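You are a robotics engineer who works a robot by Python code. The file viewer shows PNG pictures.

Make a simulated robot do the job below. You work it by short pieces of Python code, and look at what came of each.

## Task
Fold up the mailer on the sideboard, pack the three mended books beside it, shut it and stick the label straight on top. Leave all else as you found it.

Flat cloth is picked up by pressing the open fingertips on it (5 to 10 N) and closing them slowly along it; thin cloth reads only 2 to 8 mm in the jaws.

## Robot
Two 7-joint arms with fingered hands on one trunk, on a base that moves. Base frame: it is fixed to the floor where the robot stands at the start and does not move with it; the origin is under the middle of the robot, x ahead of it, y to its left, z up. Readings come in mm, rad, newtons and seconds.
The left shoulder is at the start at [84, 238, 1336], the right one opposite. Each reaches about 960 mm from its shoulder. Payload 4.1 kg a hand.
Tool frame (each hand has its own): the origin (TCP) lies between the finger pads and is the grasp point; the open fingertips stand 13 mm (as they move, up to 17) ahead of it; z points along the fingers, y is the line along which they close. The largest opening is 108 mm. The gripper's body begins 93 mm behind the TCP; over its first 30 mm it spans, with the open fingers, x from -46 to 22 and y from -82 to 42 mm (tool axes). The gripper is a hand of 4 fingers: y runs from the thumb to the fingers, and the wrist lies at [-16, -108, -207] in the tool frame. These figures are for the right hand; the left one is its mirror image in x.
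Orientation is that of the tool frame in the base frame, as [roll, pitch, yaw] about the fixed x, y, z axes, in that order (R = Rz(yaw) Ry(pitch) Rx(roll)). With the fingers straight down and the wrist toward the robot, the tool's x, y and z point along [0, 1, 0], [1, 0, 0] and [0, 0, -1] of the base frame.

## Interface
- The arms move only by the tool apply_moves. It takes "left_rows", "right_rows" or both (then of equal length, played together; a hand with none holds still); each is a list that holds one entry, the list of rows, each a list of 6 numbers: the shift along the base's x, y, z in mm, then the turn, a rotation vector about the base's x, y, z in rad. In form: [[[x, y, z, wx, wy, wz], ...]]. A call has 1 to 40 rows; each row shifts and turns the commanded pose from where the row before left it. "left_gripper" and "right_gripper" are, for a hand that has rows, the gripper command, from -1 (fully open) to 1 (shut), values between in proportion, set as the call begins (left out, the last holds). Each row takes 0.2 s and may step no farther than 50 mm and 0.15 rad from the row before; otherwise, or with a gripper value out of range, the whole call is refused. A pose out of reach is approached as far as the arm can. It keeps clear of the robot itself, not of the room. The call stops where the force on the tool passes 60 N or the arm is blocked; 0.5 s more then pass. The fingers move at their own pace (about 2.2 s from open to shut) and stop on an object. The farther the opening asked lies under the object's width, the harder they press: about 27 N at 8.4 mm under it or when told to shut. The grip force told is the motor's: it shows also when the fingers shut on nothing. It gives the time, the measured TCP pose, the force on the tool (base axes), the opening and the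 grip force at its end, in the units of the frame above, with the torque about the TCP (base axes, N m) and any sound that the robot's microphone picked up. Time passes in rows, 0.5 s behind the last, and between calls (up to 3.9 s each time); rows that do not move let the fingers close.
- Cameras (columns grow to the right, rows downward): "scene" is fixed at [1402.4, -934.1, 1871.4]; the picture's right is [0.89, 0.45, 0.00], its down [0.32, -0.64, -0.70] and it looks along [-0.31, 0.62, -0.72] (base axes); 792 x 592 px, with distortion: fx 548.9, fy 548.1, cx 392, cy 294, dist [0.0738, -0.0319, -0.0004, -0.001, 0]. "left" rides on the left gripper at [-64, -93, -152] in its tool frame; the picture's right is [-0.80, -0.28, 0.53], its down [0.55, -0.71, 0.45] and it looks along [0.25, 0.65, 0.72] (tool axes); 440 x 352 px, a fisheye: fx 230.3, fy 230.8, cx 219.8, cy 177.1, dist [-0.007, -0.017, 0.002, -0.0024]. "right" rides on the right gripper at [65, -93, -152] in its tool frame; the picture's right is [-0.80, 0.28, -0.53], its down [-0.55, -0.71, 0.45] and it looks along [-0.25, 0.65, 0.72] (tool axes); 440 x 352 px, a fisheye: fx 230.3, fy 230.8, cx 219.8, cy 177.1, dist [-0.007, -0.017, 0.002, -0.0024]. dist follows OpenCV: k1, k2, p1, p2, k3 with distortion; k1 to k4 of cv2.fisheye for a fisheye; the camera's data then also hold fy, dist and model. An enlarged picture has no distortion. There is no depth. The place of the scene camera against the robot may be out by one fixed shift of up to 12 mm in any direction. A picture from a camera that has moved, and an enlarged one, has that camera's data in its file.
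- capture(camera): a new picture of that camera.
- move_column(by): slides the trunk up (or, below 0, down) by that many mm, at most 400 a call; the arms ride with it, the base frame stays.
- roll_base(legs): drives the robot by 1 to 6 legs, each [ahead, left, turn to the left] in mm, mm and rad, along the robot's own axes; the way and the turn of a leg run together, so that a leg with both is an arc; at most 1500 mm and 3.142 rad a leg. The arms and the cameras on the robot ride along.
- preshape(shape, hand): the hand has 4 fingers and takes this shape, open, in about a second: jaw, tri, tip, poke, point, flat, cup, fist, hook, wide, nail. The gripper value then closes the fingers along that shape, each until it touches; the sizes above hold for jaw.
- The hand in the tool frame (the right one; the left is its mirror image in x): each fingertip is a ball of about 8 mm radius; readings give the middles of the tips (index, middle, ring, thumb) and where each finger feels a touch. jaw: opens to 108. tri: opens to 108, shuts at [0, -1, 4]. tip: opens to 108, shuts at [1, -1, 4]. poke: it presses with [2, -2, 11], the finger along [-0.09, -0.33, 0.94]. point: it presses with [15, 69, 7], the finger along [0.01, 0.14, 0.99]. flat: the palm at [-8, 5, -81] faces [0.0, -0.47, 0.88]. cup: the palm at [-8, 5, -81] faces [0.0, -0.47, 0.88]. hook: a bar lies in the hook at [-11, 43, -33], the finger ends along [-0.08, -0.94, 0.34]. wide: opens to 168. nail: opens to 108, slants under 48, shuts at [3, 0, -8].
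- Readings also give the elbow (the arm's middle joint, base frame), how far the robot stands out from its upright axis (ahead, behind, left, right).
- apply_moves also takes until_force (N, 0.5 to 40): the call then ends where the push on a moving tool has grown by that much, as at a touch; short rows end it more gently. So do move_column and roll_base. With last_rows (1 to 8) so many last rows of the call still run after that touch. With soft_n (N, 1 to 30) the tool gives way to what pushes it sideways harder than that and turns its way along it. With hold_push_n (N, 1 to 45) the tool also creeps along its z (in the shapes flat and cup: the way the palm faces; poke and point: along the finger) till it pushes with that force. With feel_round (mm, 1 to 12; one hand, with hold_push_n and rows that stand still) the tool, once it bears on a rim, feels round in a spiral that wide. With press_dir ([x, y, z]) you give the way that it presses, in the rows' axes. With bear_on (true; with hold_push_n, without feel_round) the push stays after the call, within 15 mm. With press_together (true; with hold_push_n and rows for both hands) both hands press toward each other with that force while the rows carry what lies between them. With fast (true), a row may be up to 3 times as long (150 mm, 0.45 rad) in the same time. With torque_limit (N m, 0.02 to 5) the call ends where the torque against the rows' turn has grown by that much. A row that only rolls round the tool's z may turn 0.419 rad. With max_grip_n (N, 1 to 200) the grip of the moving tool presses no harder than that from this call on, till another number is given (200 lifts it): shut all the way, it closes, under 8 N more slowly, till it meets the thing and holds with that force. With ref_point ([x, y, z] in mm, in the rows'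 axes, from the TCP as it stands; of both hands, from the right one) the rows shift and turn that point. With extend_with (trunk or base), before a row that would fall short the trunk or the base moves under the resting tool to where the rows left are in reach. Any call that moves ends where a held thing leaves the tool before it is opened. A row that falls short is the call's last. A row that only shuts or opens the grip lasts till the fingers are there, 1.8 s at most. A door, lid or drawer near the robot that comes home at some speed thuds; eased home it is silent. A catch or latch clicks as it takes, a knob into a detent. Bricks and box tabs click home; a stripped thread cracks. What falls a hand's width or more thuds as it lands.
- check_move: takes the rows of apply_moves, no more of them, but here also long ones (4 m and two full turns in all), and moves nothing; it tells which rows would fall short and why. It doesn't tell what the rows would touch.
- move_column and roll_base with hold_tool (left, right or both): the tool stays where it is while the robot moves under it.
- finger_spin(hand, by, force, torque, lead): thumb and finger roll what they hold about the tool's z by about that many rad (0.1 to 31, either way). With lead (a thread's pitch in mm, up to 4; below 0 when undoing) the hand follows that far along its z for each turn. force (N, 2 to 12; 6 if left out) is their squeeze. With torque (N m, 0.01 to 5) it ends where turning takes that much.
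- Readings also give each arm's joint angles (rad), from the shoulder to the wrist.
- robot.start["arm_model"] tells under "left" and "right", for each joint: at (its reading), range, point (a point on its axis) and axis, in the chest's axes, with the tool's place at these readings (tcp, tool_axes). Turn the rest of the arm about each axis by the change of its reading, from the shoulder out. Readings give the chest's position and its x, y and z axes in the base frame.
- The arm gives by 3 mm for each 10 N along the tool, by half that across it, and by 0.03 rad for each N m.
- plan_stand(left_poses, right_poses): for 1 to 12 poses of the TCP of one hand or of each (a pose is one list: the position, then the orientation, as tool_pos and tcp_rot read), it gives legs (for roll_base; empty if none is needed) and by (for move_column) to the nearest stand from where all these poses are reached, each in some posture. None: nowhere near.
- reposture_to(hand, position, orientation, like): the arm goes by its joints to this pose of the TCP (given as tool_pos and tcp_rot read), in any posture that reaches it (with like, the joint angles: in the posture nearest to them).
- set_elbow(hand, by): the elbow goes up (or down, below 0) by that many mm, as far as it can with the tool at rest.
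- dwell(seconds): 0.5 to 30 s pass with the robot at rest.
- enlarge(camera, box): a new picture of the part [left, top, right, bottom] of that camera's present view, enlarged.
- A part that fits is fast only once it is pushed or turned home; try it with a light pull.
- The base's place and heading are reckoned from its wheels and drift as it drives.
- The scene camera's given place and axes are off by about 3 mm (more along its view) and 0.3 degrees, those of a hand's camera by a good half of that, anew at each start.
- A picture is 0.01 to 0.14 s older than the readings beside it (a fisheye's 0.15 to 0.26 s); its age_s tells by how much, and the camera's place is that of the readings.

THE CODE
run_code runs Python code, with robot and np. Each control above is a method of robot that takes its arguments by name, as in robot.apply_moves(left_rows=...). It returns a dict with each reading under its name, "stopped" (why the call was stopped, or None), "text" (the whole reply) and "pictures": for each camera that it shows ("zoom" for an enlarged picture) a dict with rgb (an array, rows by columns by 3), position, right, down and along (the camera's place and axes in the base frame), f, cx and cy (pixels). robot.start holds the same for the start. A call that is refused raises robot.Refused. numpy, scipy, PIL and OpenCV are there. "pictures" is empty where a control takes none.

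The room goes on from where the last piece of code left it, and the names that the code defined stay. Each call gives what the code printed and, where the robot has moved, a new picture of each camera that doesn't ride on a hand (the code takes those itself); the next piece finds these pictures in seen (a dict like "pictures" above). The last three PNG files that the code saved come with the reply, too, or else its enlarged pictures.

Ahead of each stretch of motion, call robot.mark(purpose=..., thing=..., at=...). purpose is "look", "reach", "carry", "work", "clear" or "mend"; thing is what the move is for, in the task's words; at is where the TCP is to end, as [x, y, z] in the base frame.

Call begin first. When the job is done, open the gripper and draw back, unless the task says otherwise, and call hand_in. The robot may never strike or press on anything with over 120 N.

Request:
begin()

```text
The code runs in /workdir/runs/start0.
t: 0.0
left_tool_pos: [595.0, -1.0, 1099.8]
left_tcp_rot: [-3.141, -0.002, 1.571]
left_contact_force: [0.3, 0.6, 0.2]
left_wrist_torque: [0.01, 0.03, 0.02]
left_opening: 107.3
left_grasp_force: 0.2
left_shape: jaw
left_fingertips: [[-9.7, 60.8, 4.3], [9.7, 61.2, 3.9], [27.6, 62.2, 0.4], [6.1, -60.6, 2.9]]
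left_joint angles: [0.674, -0.119, -0.501, 1.92, -0.173, -2.005, 0.621]
left_elbow: [320.2, 151.4, 1046.3]
right_tool_pos: [476.3, -478.9, 1211.7]
right_tcp_rot: [-3.141, -0.003, 1.572]
right_contact_force: [-0.1, -0.3, 0.3]
right_wrist_torque: [-0.02, -0.01, -0.03]
right_opening: 107.8
right_grasp_force: 0.1
right_shape: jaw
right_fingertips: [[9.0, 61.3, 4.0], [-10.4, 62.2, 4.2], [-27.9, 62.3, 1.0], [-6.5, -61.0, 2.6]]
right_joint angles: [-0.012, 2.522, -0.658, 2.241, 0.384, 0.031, 1.883]
right_elbow: [97.3, -478.9, 1631.2]
trunk travel left (down, up): [-838.0, 102.0]
robot x, y, heading: [-0.4, 0.8, 0.003]
stands out: [677.0, 289.0, 312.0, 576.0]
chest position: [4.3, -1.9, 1330.9]
chest axes: [[1.0, 0.0, -0.003], [0.0, 1.0, 0.002], [0.003, -0.002, 1.0]]
at 0 s; pictures: scene
```

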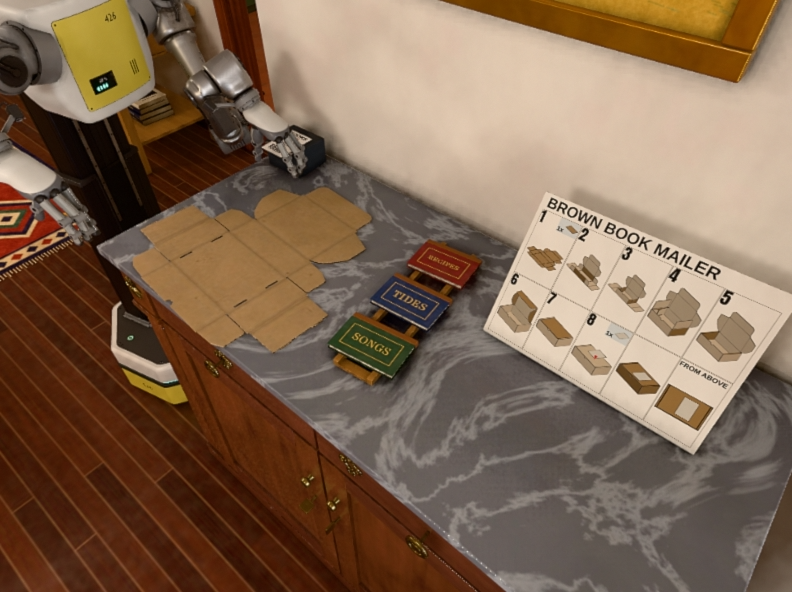

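```python
from PIL import Image
import cv2, json
print(robot.start.keys())
print(robot.start['arm_model'])
def save(p,name,scale=1):
    im=Image.fromarray(np.asarray(p['rgb']).astype(np.uint8))
    if scale!=1: im=im.resize((int(im.width*scale),int(im.height*scale)),Image.LANCZOS)
    im.save(name)
r=robot.enlarge(camera='scene',box=[470,180,792,470]); save(r['pictures']['zoom'],'card.png'); print(r['text'])
print({k:v for k,v in r['pictures']['zoom'].items() if k!='rgb'}, r['pictures']['zoom']['rgb'].shape)
r=robot.enlarge(camera='scene',box=[120,160,390,370]); save(r['pictures']['zoom'],'mailer.png'); Zm=r['pictures']['zoom']
r=robot.enlarge(camera='scene',box=[240,100,350,190]); save(r['pictures']['zoom'],'label.png')
print({k:v for k,v in robot.start['pictures']['scene'].items() if k!='rgb'})
```

```text
dict_keys(['stopped', 'text', 't', 'left_tool_pos', 'left_tcp_rot', 'left_contact_force', 'left_wrist_torque', 'left_opening', 'left_grasp_force', 'left_shape', 'left_fingertips', 'left_joint angles', 'left_elbow', 'right_tool_pos', 'right_tcp_rot', 'right_contact_force', 'right_wrist_torque', 'right_opening', 'right_grasp_force', 'right_shape', 'right_fingertips', 'right_joint angles', 'right_elbow', 'trunk travel left (down, up)', 'robot x, y, heading', 'stands out', 'chest position', 'chest axes', 'pictures', 'arm_model'])
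{'left': {'at': [0.67405, -0.11938, -0.50056, 1.91916, -0.17261, -2.00503, 0.62116], 'range': [[-1.15192, 2.96706], [-0.40143, 2.56563], [-2.56563, 2.56563], [0.03491, 2.51327], [-2.86234, 2.86234], [-2.00713, 2.00713], [-3.00197, 3.00197]], 'point': [[66.0, 168.4, 0.2], [79.6, 240.6, 4.6], [145.3, 219.9, -87.3], [316.5, 152.0, -284.6], [374.7, 84.4, -219.7], [479.5, 19.5, -21.2], [512.8, 19.4, -64.9]], 'axis': [[0.0009, -0.9559, -0.2936], [0.7795, -0.1833, 0.599], [-0.5725, 0.1797, 0.8], [-0.5972, -0.7599, -0.2567], [-0.3326, 0.5258, -0.7829], [-0.463, -0.8143, -0.3502], [-0.6054, 0.0019, 0.7959]], 'slides': [False, False, False, False, False, False, False], 'tcp': [588.6, 2.8, -227.6], 'tool_axes': [[-0.0003, 1.0, -0.0027], [1.0, 0.0003, 0.0045], [0.0045, -0.0027, -1.0]]}, 'right': {'at': [-0.01274, 2.52113, -0.65747, 2.241, 0.38345, 0.03142, 1.88408], 'range': [[-1.15192, 2.96706], [-0.40143, 2.56563], [-2.56563, 2.56563], [0.03491, 2.51327], [-2.86234, 2.86234], [-2.00713, 2.00713], [-3.00197, 3.00197]], 'point': [[66.0, -163.0, 0.8], [65.7, -236.5, 1.0], [66.3, -303.1, 94.6], [92.6, -474.3, 301.5], [172.8, -501.9, 231.2], [359.8, -489.0, 91.5], [393.1, -489.2, 47.7]], 'axis': [[-0.0009, -0.9547, 0.2975], [-1.0, 0.0038, 0.0091], [0.0052, -0.5797, 0.8148], [0.6178, 0.6426, 0.4532], [0.613, -0.0325, -0.7894], [0.7572, 0.3096, 0.5752], [0.6056, -0.0026, -0.7958]], 'slides': [False, False, False, False, False, False, False], 'tcp': [469.0, -473.5, -115.0], 'tool_axes': [[0.0003, 1.0, -0.0031], [1.0, -0.0003, 0.0048], [0.0048, -0.0031, -1.0]]}}
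2.04 times; it has an f, cx and cy of its own
{'position': array([1402.4, -934.1, 1871.4]), 'right': array([0.8941, 0.4478, 0.    ]), 'down': array([ 0.321 , -0.6409, -0.6973]), 'along': array([-0.3122,  0.6235, -0.7168]), 'f': 1117.9, 'cx': -15.9, 'cy': 231.4, 'age_s': 0.11} (588, 792, 3)
{'position': array([1402.4, -934.1, 1871.4]), 'right': array([0.8941, 0.4478, 0.    ]), 'down': array([ 0.321 , -0.6409, -0.6973]), 'along': array([-0.3122,  0.6235, -0.7168]), 'f': 548.9, 'cx': 392.0, 'cy': 294.0, 'fy': 548.1, 'dist': array([ 0.0738, -0.0319, -0.0004, -0.001 ,  0.    ]), 'model': 'radial', 'age_s': 0.11}
at 0 s; pictures: card.png, mailer.png, label.png
```

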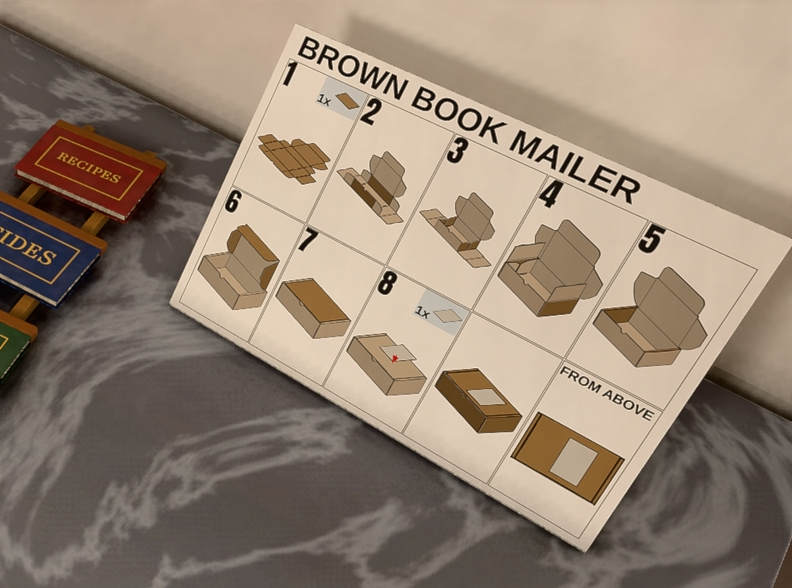

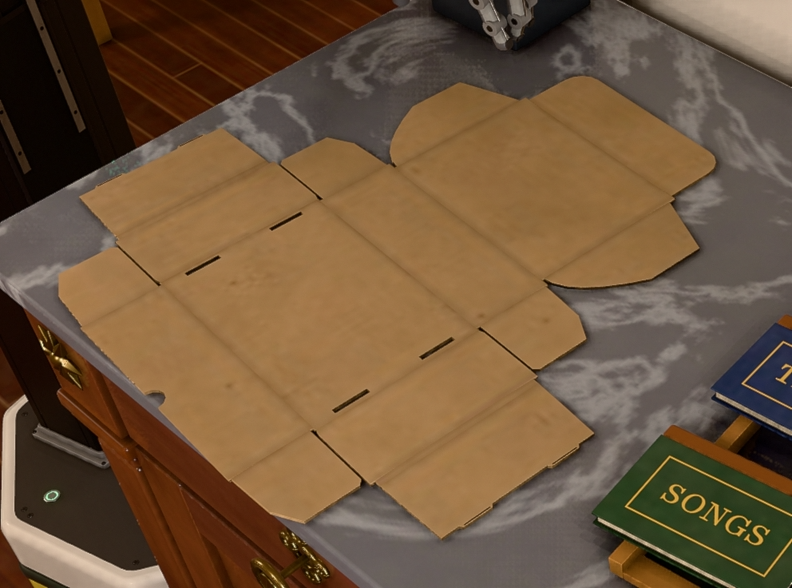

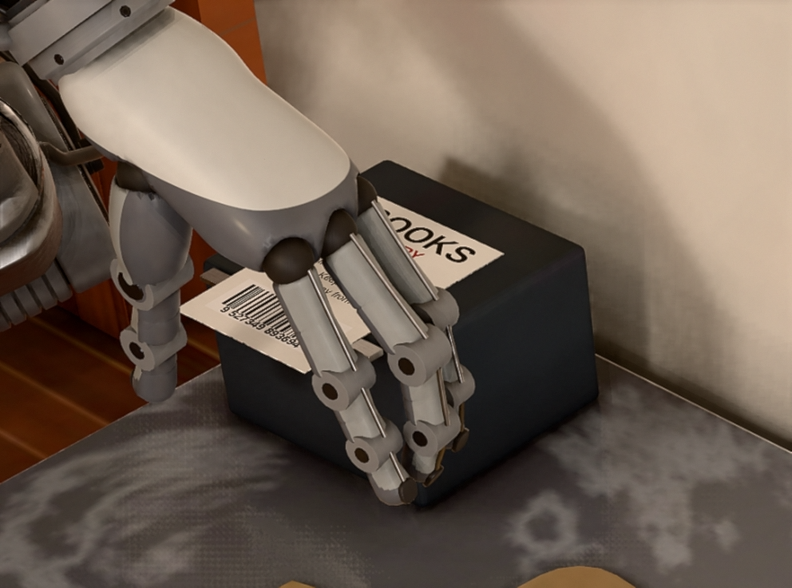

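```python
r=robot.enlarge(camera='scene',box=[515,205,655,315]); save(r['pictures']['zoom'],'c1.png')
r=robot.enlarge(camera='scene',box=[630,265,770,375]); save(r['pictures']['zoom'],'c2.png')
r=robot.enlarge(camera='scene',box=[485,280,625,390]); save(r['pictures']['zoom'],'c3.png')
```

```text
at 0 s; pictures: c1.png, c2.png, c3.png
```

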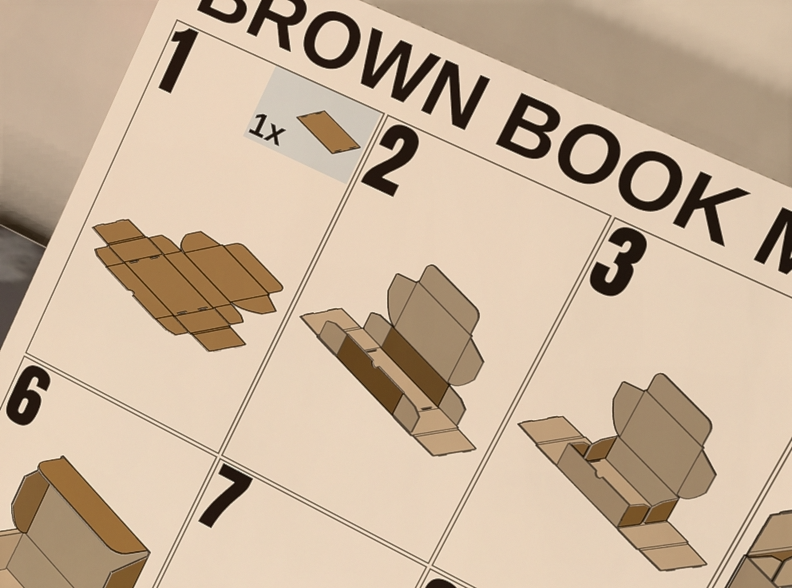

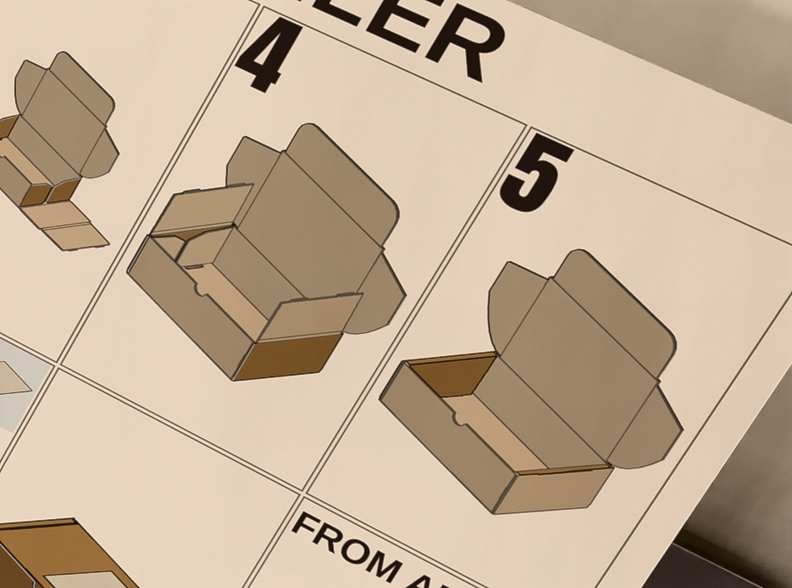

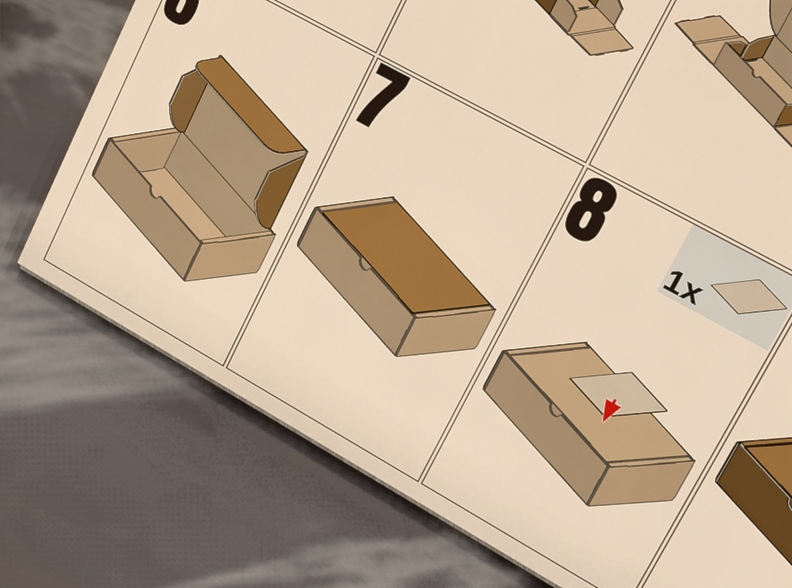

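```python
L0=robot.capture(camera='left')['pictures']['left']; save(L0,'L0.png',2)
R0=robot.capture(camera='right')['pictures']['right']; save(R0,'R0.png',2)
r=robot.enlarge(camera='scene',box=[310,230,510,390]); save(r['pictures']['zoom'],'books.png'); Zb=r['pictures']['zoom']
for p in (L0,R0): print({k:v for k,v in p.items() if k!='rgb'})
```

```text
{'position': array([ 502.4,  -66.5, 1252.3]), 'right': array([-0.2834, -0.7974, -0.5326]), 'down': array([-0.7067,  0.5491, -0.4461]), 'along': array([ 0.6482,  0.2499, -0.7192]), 'f': 230.3, 'cx': 219.8, 'cy': 177.1, 'fy': 230.8, 'dist': array([-0.007 , -0.017 ,  0.002 , -0.0024]), 'model': 'fisheye', 'age_s': 0.242}
{'position': array([ 384.1, -413.7, 1364.4]), 'right': array([ 0.2839, -0.7977,  0.532 ]), 'down': array([-0.7063, -0.5492, -0.4466]), 'along': array([ 0.6485, -0.249 , -0.7194]), 'f': 230.3, 'cx': 219.8, 'cy': 177.1, 'fy': 230.8, 'dist': array([-0.007 , -0.017 ,  0.002 , -0.0024]), 'model': 'fisheye', 'age_s': 0.194}
at 0 s; pictures: L0.png, R0.png, books.png
```

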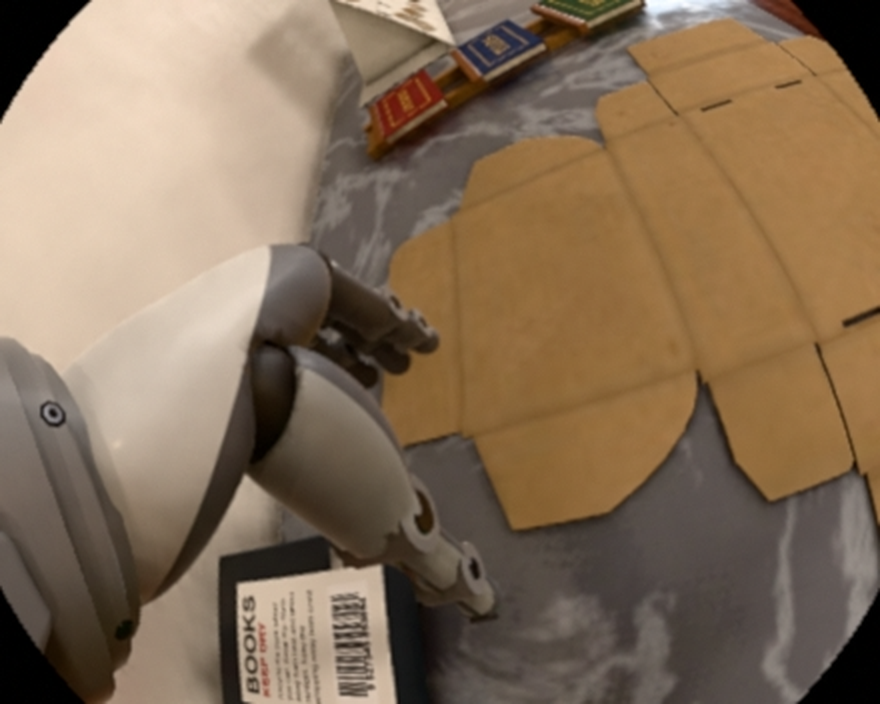

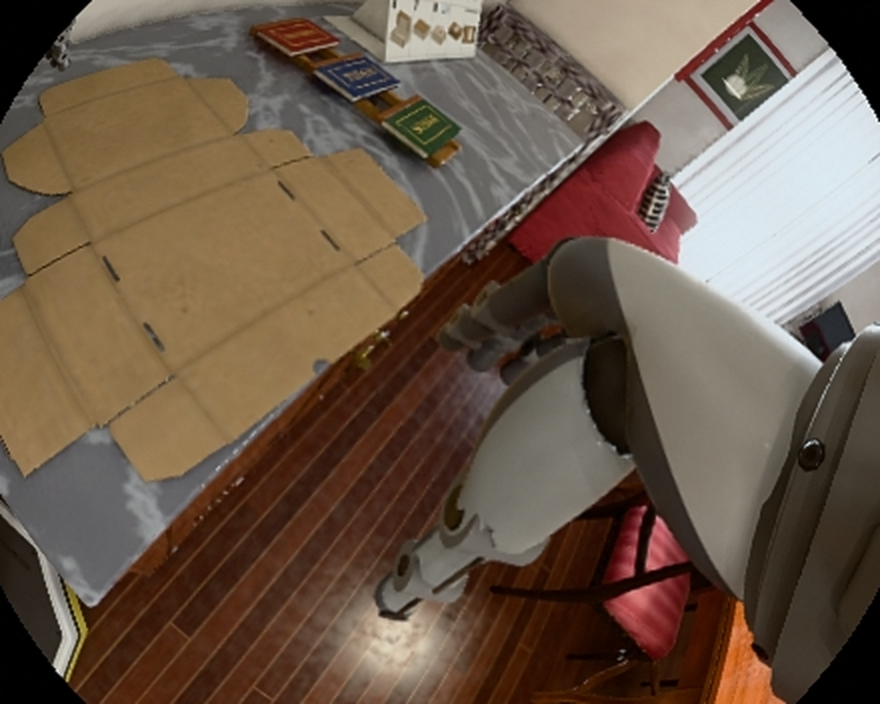

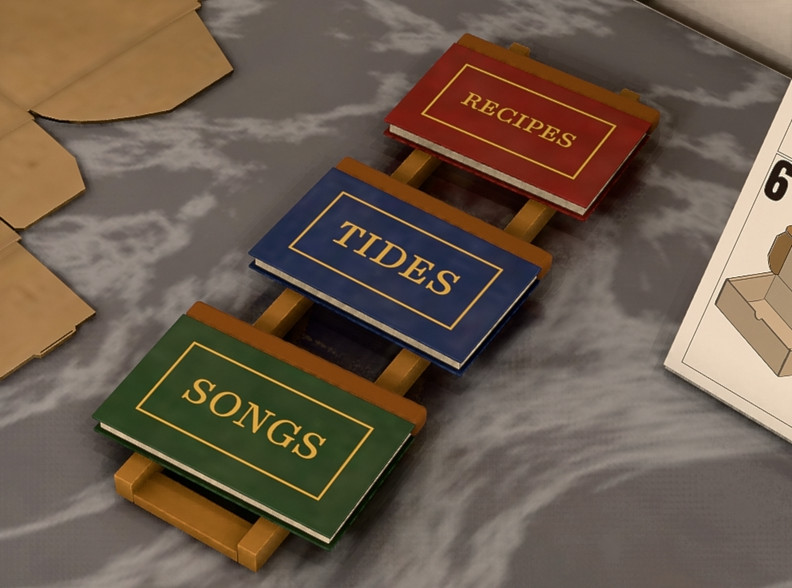

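```python
from scipy.spatial.transform import Rotation as Rot
from scipy.optimize import least_squares
np.set_printoptions(precision=2,suppress=True,linewidth=160)
def camR(p): return np.array([p['right'],p['down'],p['along']],float)
def ray(p,u,v):
    fy=p.get('fy',p['f']); K=np.array([[p['f'],0,p['cx']],[0,fy,p['cy']],[0,0,1.]])
    m=p.get('model')
    if m=='fisheye':
        xd=(u-p['cx'])/p['f']; yd=(v-p['cy'])/fy; td=np.hypot(xd,yd); k=p['dist']; t=td
        for _ in range(30): t=td/(1+k[0]*t**2+k[1]*t**4+k[2]*t**6+k[3]*t**8)
        d=np.array([xd/max(td,1e-9)*np.sin(t),yd/max(td,1e-9)*np.sin(t),np.cos(t)])
    elif m=='radial':
        q=cv2.undistortPoints(np.array([[[u,v]]],float),K,np.array(p['dist'],float))[0,0]; d=np.array([q[0],q[1],1])
    else: d=np.array([(u-p['cx'])/p['f'],(v-p['cy'])/fy,1])
    d=camR(p).T@d
    return np.array(p['position'],float),d/np.linalg.norm(d)
def proj(p,X):
    X=np.atleast_2d(np.array(X,float)); c=(X-np.array(p['position']))@camR(p).T
    fy=p.get('fy',p['f']); m=p.get('model')
    if m=='fisheye':
        r=np.hypot(c[:,0],c[:,1]); t=np.arctan2(r,c[:,2]); k=p['dist']; td=t*(1+k[0]*t**2+k[1]*t**4+k[2]*t**6+k[3]*t**8)
        x=c[:,0]/np.maximum(r,1e-9)*td; y=c[:,1]/np.maximum(r,1e-9)*td
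    else:
        x=c[:,0]/c[:,2]; y=c[:,1]/c[:,2]
        if m=='radial':
            k1,k2,p1,p2,k3=p['dist']; r2=x*x+y*y; s=1+k1*r2+k2*r2**2+k3*r2**3
            x,y=x*s+2*p1*x*y+p2*(r2+2*x*x), y*s+p1*(r2+2*y*y)+2*p2*x*y
    return np.stack([p['f']*x+p['cx'],fy*y+p['cy']],1)
def onz(p,u,v,z):
    o,d=ray(p,u,v); return o+d*(z-o[2])/d[2]
def onplane(p,u,v,P,n):
    o,d=ray(p,u,v); n=np.array(n,float); return o+d*((np.array(P)-o)@n)/(d@n)
def tri(obs):
    A=np.zeros((3,3));b=np.zeros(3);rs=[]
    for p,u,v in obs:
        o,d=ray(p,u,v); M=np.eye(3)-np.outer(d,d); A+=M; b+=M@o; rs.append((o,M))
    X=np.linalg.solve(A,b); return X,[round(float(np.linalg.norm(M@(X-o))),1) for o,M in rs]
h=lambda u,v:((u-0.5)/2,(v-0.5)/2)
pts={'slotNB':[(Zm,286,221),(R0,*h(111,268))],
'slotNF':[(Zm,203,265),(R0,*h(154,336))],
'slotFB':[(Zm,436,348),(R0,*h(286,189)),(L0,*h(716,105))],
'slotFF':[(Zm,351,401),(R0,*h(330,240)),(L0,*h(788,85))],
'flapNtip':[(Zm,461,83),(L0,*h(513,529))],
'cornerNB':[(Zm,320,199),(L0,*h(817,344)),(R0,*h(91,242))],
'lidNB':[(Zm,392,164),(L0,*h(698,371)),(R0,*h(72,193))],
'innerNF':[(Zm,80,198),(R0,*h(25,475))],
'innerFF':[(Zm,443,538),(R0,*h(426,217)),(L0,*h(728,18))],
}
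for k,o in pts.items(): print(k,*tri(o))
```

```text
slotNB [ 569.09 -214.78 1009.69] [5.5, 5.5]
slotNF [ 543.01 -292.1  1010.15] [6.3, 6.3]
slotFB [ 775.53 -288.38 1013.88] [6.6, 2.8, 4.2]
slotFF [ 749.43 -365.3  1013.02] [7.9, 4.5, 4.0]
flapNtip [ 584.39   22.12 1009.32] [6.5, 6.5]
cornerNB [ 574.05 -181.13 1012.66] [8.3, 6.0, 3.5]
lidNB [ 603.75 -114.41 1012.77] [8.0, 4.5, 4.1]
innerNF [ 381.94 -269.27 1006.54] [6.6, 6.6]
innerFF [ 889.88 -442.36 1013.11] [6.8, 4.0, 3.1]
at 0 s; pictures: none, as the robot has not moved
```

```python
def shifted(p,s):
    q=dict(p); q['position']=np.array(p['position'],float)+s; return q
def res(x):
    out=[]
    for k,o in pts.items():
        o2=[((shifted(p,x[:3]) if p is Zm else p),u,v) for p,u,v in o]
        P=[onz(p,u,v,x[3]) for p,u,v in o2]; m=np.mean(P,0)
        for q in P: out+=list((q-m)[:2])
    out+=list(x[:3]*0.1)
    return np.array(out)
s=least_squares(res,[0,0,0,1010.]); print(s.x, np.abs(s.fun).max()); print(s.fun)
SH=s.x[:3]; ZT=s.x[3]
def rect(p,z,x0,x1,y0,y1,sc=2):
    xs=np.arange(x0,x1,1/sc); ys=np.arange(y1,y0,-1/sc)
    X,Y=np.meshgrid(xs,ys); P=np.stack([X.ravel(),Y.ravel(),np.full(X.size,z)],1)
    uv=proj(p,P).astype(np.float32)
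    im=cv2.remap(np.asarray(p['rgb']),uv[:,0].reshape(X.shape),uv[:,1].reshape(X.shape),cv2.INTER_CUBIC)
    im=np.ascontiguousarray(im)
    for x in range(int(np.ceil(x0/50))*50,int(x1),50):
        cv2.line(im,(int((x-x0)*sc),0),(int((x-x0)*sc),8),(0,255,255),1); cv2.putText(im,str(x),(int((x-x0)*sc)-12,20),0,0.35,(0,255,255),1)
    for y in range(int(np.ceil(y0/50))*50,int(y1),50):
        cv2.line(im,(0,int((y1-y)*sc)),(8,int((y1-y)*sc)),(0,255,255),1); cv2.putText(im,str(y),(10,int((y1-y)*sc)+4),0,0.35,(0,255,255),1)
    return im
S0=robot.start['pictures']['scene']
Image.fromarray(rect(shifted(S0,SH),ZT,250,1350,-550,250,1.1)).save('top.png')
Image.fromarray(rect(shifted(Zm,SH),ZT,330,980,-520,130,1.5)).save('topm.png')
Image.fromarray(rect(R0,ZT,330,980,-520,130,1.5)).save('topr.png')
```

```text
[  -2.61  -13.94    2.3  1012.33] 2.0005982253392176
[-0.21  0.19  0.21 -0.19  0.06  0.3  -0.06 -0.3  -1.77 -0.75  1.95  1.03 -0.18 -0.28  0.   -0.3   0.49 -0.41 -0.49  0.72  1.75  0.14 -1.75 -0.14  0.62  0.24
 -2.   -0.25  1.38  0.01 -1.5   1.74  0.6  -0.29  0.9  -1.45  1.37  0.02 -1.37 -0.02 -0.29 -1.44 -0.24  0.61  0.53  0.83 -0.26 -1.39  0.23]
at 0 s; pictures: top.png, topm.png, topr.png
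```

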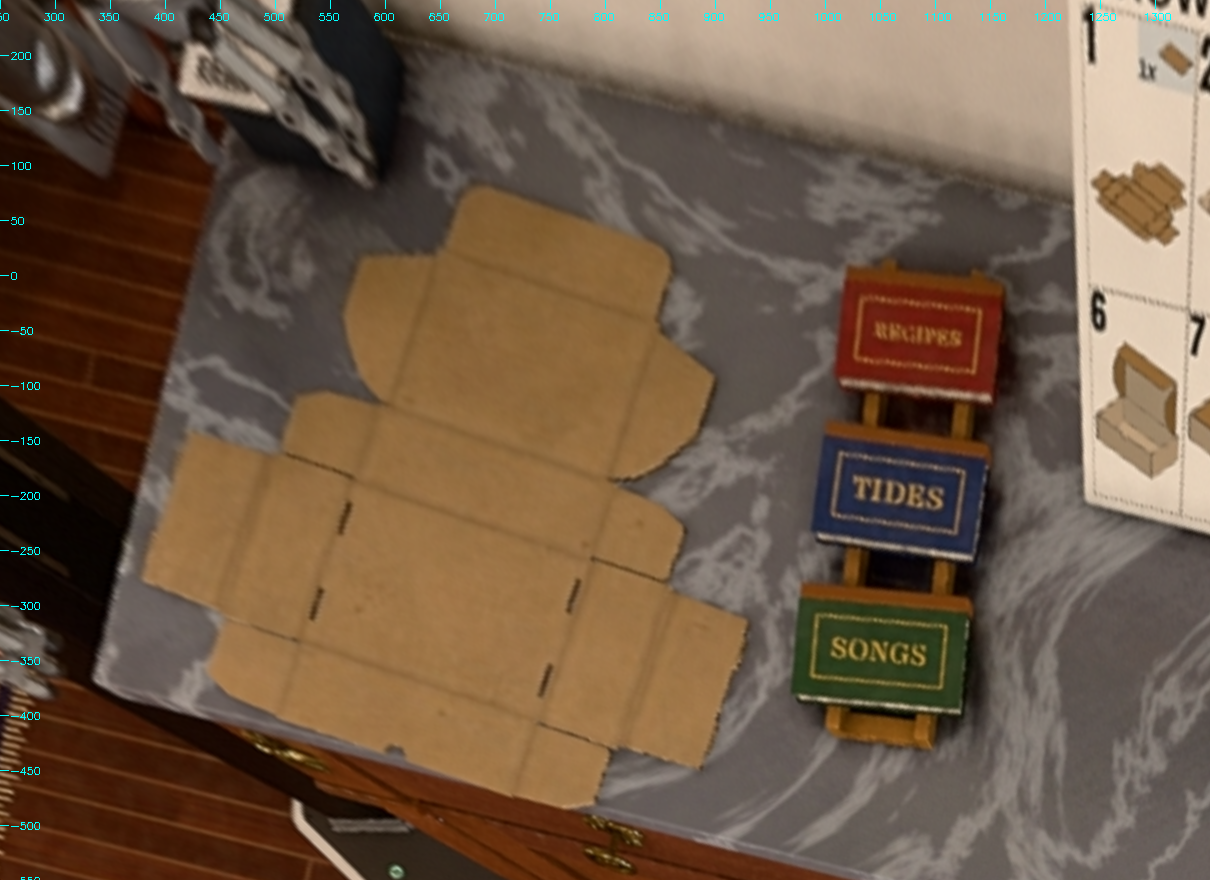

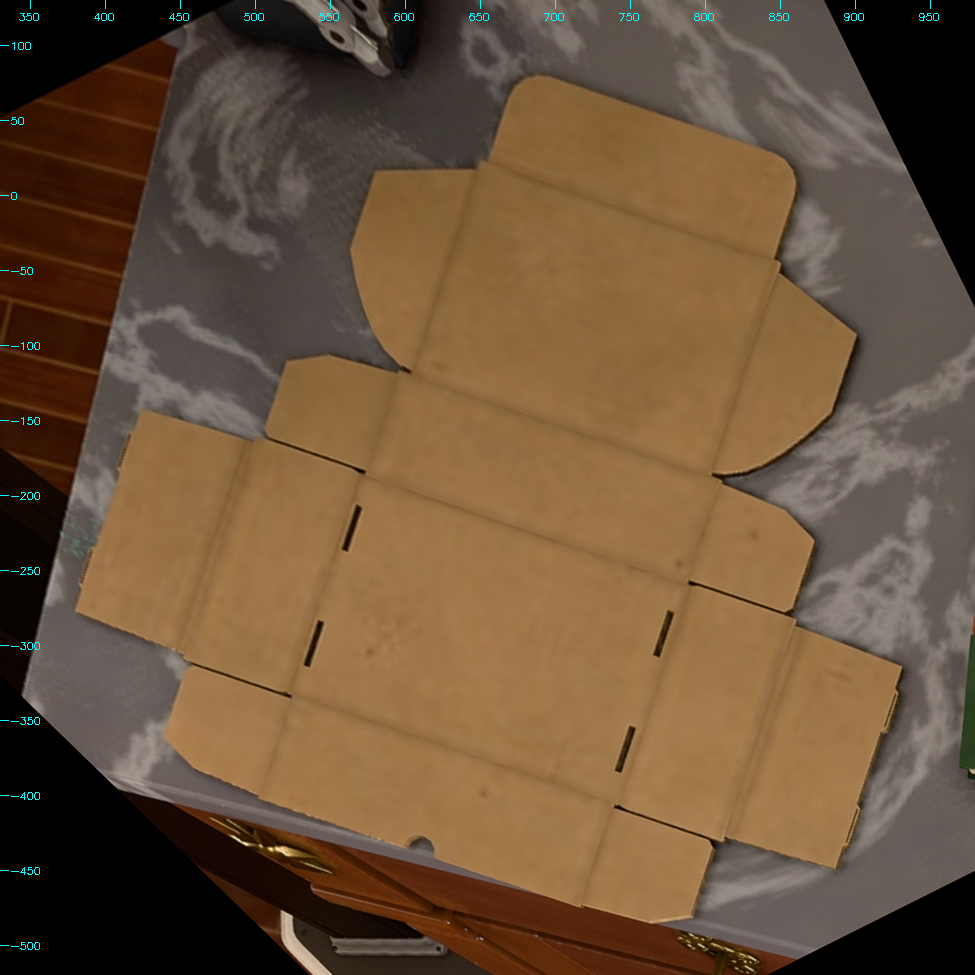

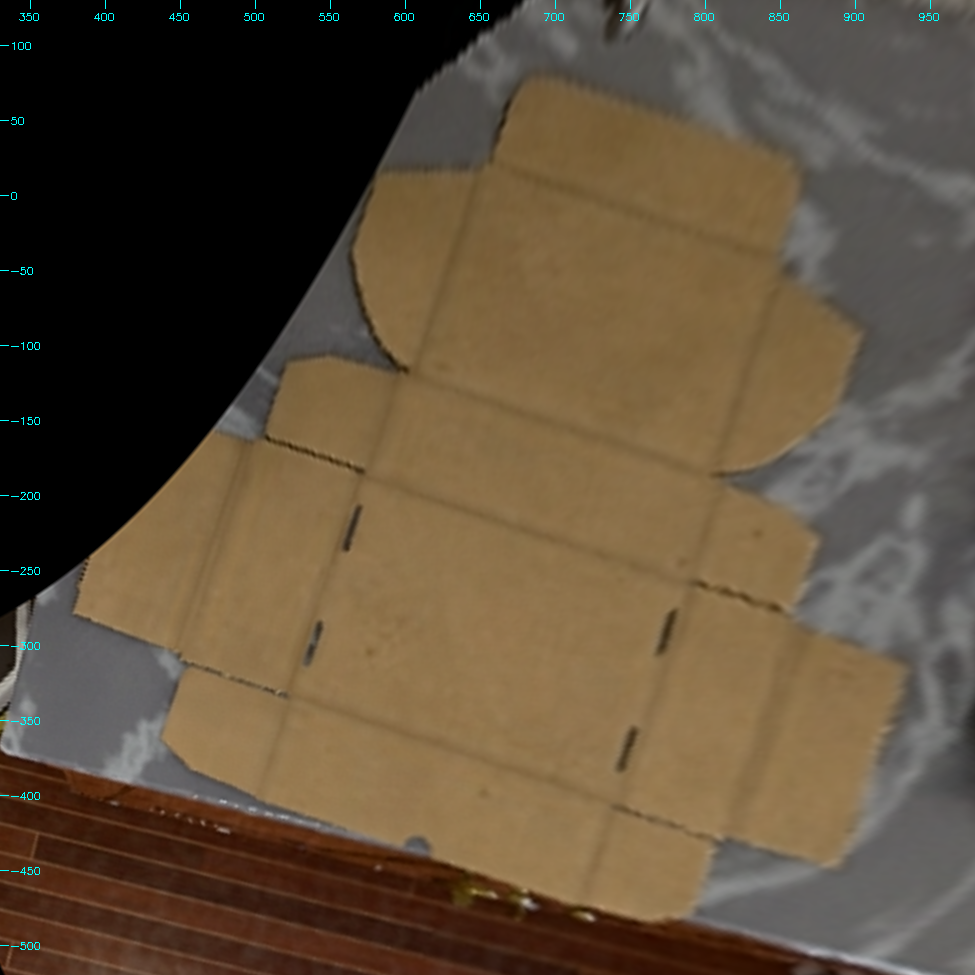

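```python
ZmS=shifted(Zm,SH)
sl=np.array([onz(ZmS,*pts[k][0][1:],ZT) for k in ['slotNB','slotNF','slotFB','slotFF']])
C0=sl.mean(0); e=(sl[2]+sl[3]-sl[0]-sl[1]); TH0=np.arctan2(e[1],e[0]); print(C0,np.degrees(TH0))
e2=(sl[0]+sl[2]-sl[1]-sl[3]); print(np.degrees(np.arctan2(e2[1],e2[0]))-90)
def Rz(a): return Rot.from_euler('z',a).as_matrix()
def rectb(p,C,th,z,u0,u1,v0,v1,sc=2,grid=50):
    us=np.arange(u0,u1,1/sc); vs=np.arange(v1,v0,-1/sc)
    U,V=np.meshgrid(us,vs); P=np.stack([U.ravel(),V.ravel(),np.zeros(U.size)],1)@Rz(th).T+np.array([C[0],C[1],z])
    uv=proj(p,P).astype(np.float32)
    im=np.ascontiguousarray(cv2.remap(np.asarray(p['rgb']),uv[:,0].reshape(U.shape),uv[:,1].reshape(U.shape),cv2.INTER_CUBIC))
    for x in range(int(np.ceil(u0/10))*10,int(u1),10):
        cv2.line(im,(int((x-u0)*sc),0),(int((x-u0)*sc),8 if x%grid==0 else 4),(0,255,255),1)
        if x%grid==0: cv2.putText(im,str(x),(int((x-u0)*sc)-12,20),0,0.35,(0,255,255),1)
    for y in range(int(np.ceil(v0/10))*10,int(v1),10):
        cv2.line(im,(0,int((v1-y)*sc)),(8 if y%grid==0 else 4,int((v1-y)*sc)),(0,255,255),1)
        if y%grid==0: cv2.putText(im,str(y),(10,int((v1-y)*sc)+4),0,0.35,(0,255,255),1)
    return im
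Image.fromarray(rectb(ZmS,C0,TH0,ZT,-320,320,-200,420,2)).save('topb.png')
r=robot.enlarge(camera='scene',box=[200,270,335,365]); save(r['pictures']['zoom'],'m1.png')
r=robot.enlarge(camera='scene',box=[95,195,230,295]); save(r['pictures']['zoom'],'m2.png')
```

```text
[ 655.92 -295.66 1012.33] -18.833849679600185
-18.072481720492206
at 0 s; pictures: topb.png, m1.png, m2.png
```

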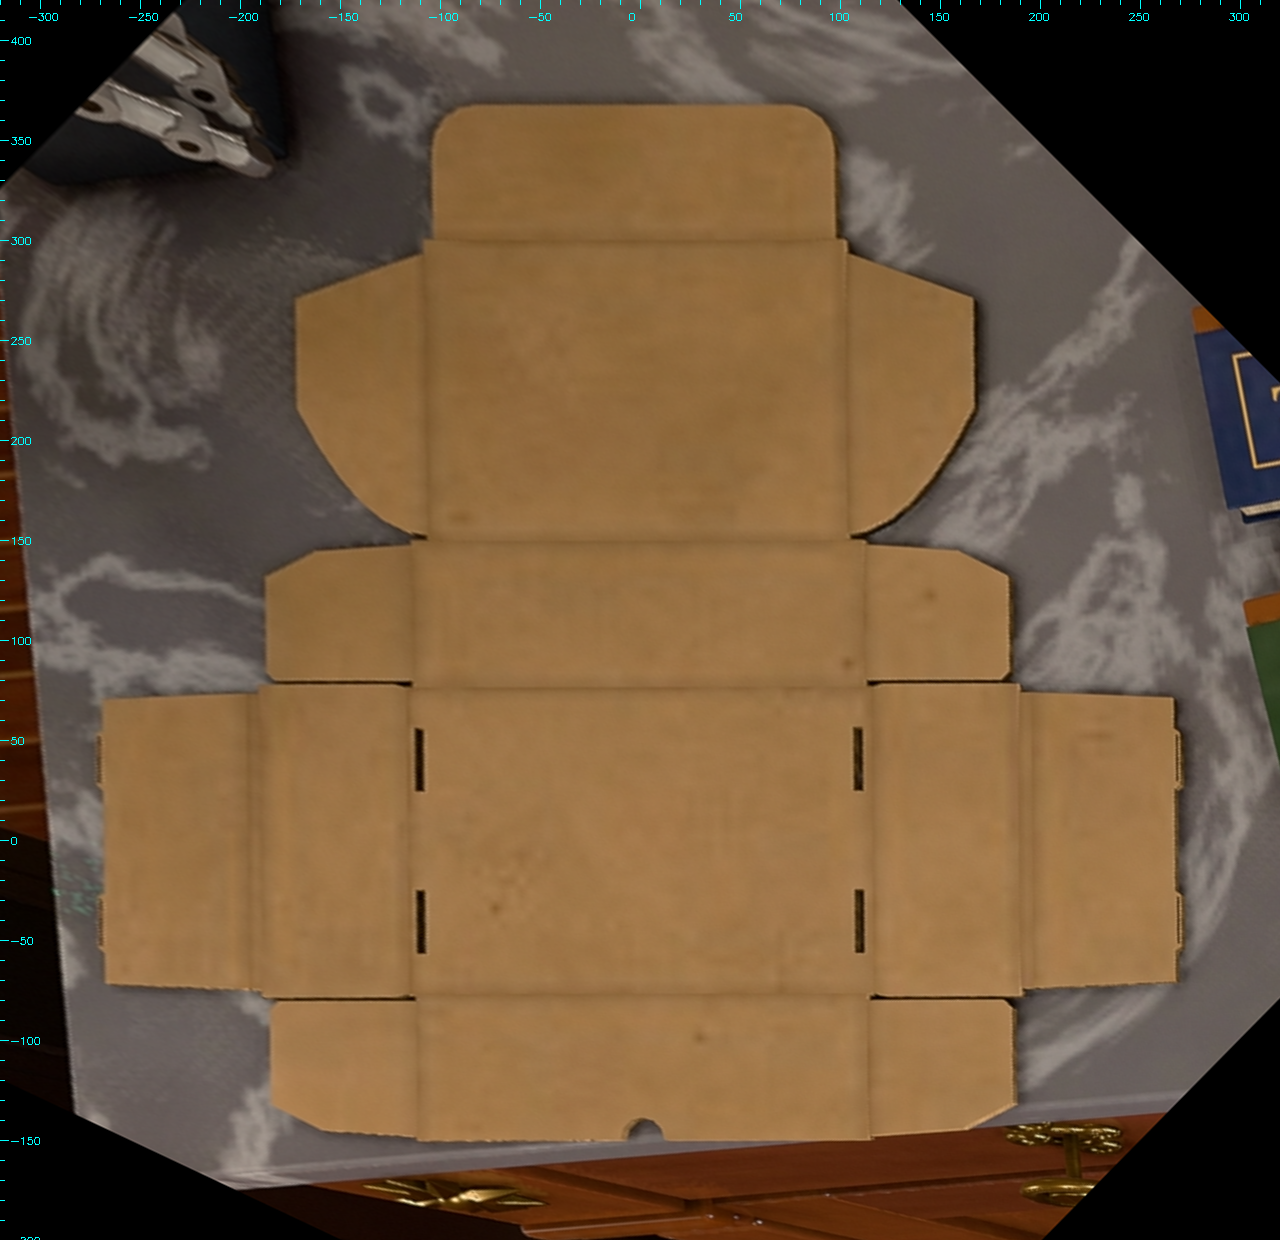

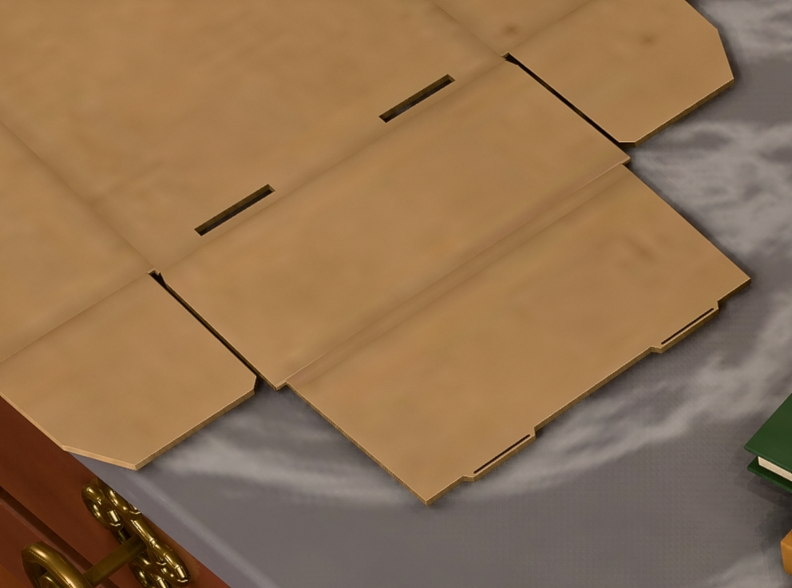

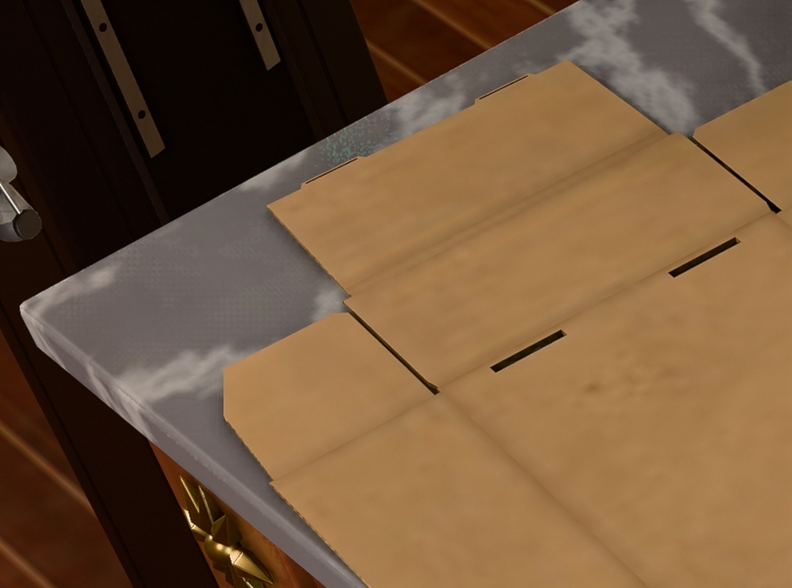

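```python
Image.fromarray(rect(R0,0,-600,2200,-2200,200,0.4)).save('floorR.png')
Image.fromarray(rect(shifted(S0,SH),0,-1200,1800,-1500,900,0.35)).save('floorS.png')
r=robot.enlarge(camera='scene',box=[0,140,135,250]); save(r['pictures']['zoom'],'rh.png')
for nm,(u,v) in {'chair back top':(497,590),'seat':(650,570),'seat2':(655,655),'seat3':(640,508),'leg':(570,657)}.items():
    print(nm,[onz(R0,*h(u,v),z) for z in (0,450,900)])
S0s=shifted(S0,SH)
for nm,(u,v) in {'corner':(98,247),'front1':(500,588),'front2':(300,418),'wallcorner':(330,153),'wall2':(500,243),'wall3':(760,372),'end':(240,172)}.items():
    print(nm,onz(S0s,u,v,1009.5))
```

```text
chair back top [array([  822.31, -1428.04,     0.  ]), array([  677.78, -1093.49,   450.  ]), array([ 533.25, -758.95,  900.  ])]
seat [array([ 1212.49, -2383.81,     0.  ]), array([  939.28, -1734.04,   450.  ]), array([  666.06, -1084.27,   900.  ])]
seat2 [array([  770.16, -2537.72,     0.  ]), array([  642.83, -1837.18,   450.  ]), array([  515.5 , -1136.65,   900.  ])]
seat3 [array([ 1524.21, -2241.34,     0.  ]), array([ 1148.19, -1638.56,   450.  ]), array([  772.16, -1035.77,   900.  ])]
leg [array([  657.44, -1888.32,     0.  ]), array([  567.29, -1401.97,   450.  ]), array([ 477.14, -915.62,  900.  ])]
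corner [ 338.06 -367.48 1009.5 ]
front1 [1423.43 -650.86 1009.5 ]
front2 [1015.1  -547.71 1009.5 ]
wallcorner [ 606.06  234.9  1009.5 ]
wall2 [1179.08   73.42 1009.5 ]
wall3 [1736.98  -69.25 1009.5 ]
end [ 435.7    37.31 1009.5 ]
at 0 s; pictures: floorR.png, floorS.png, rh.png
```

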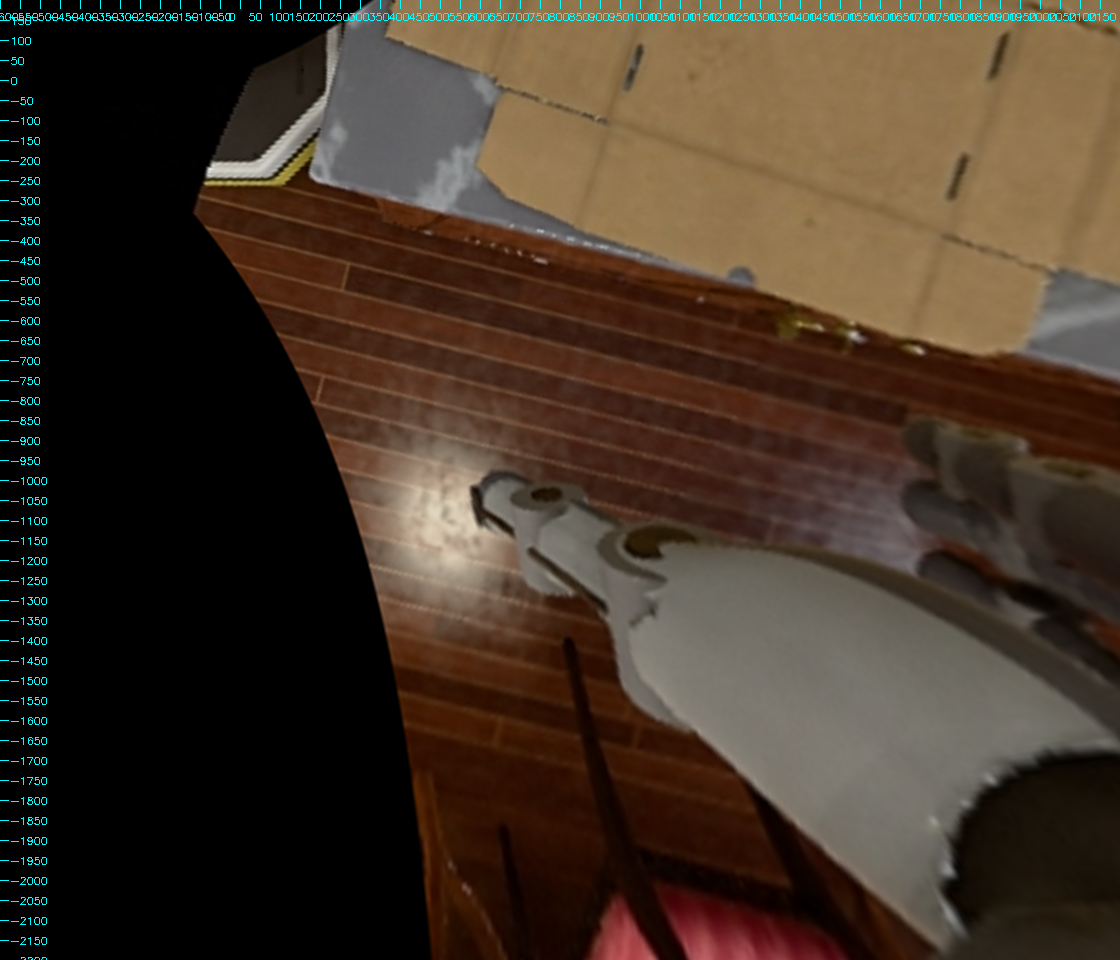

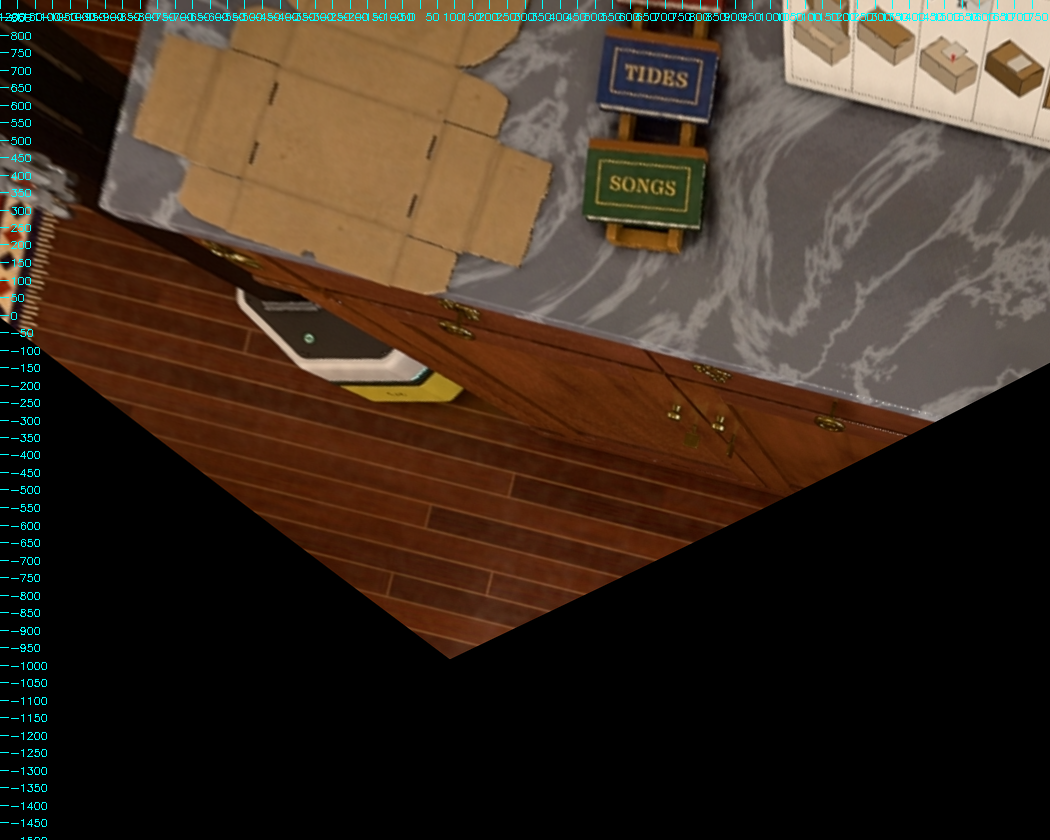

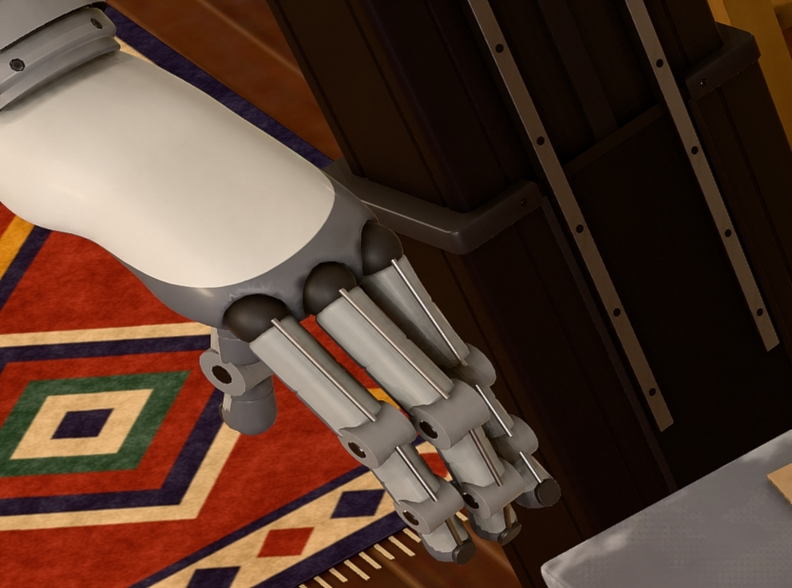

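```python
r=robot.enlarge(camera='right',box=[175,250,265,322]); save(r['pictures']['zoom'],'thumb.png'); print(r['text'])
r=robot.enlarge(camera='left',box=[100,255,225,352]); save(r['pictures']['zoom'],'lab.png'); Zl0=r['pictures']['zoom']
print({k:v for k,v in Zl0.items() if k!='rgb'})
r=robot.enlarge(camera='scene',box=[605,340,735,445]); save(r['pictures']['zoom'],'c4.png')
```

```text
4.13 times; it has an f, cx and cy of its own
{'position': array([ 502.4,  -66.5, 1252.3]), 'right': array([-0.28, -0.8 , -0.53]), 'down': array([-0.71,  0.55, -0.45]), 'along': array([ 0.65,  0.25, -0.72]), 'f': 550.3, 'cx': 423.9, 'cy': -185.8, 'age_s': 0.242}
at 0 s; pictures: thumb.png, lab.png, c4.png
```

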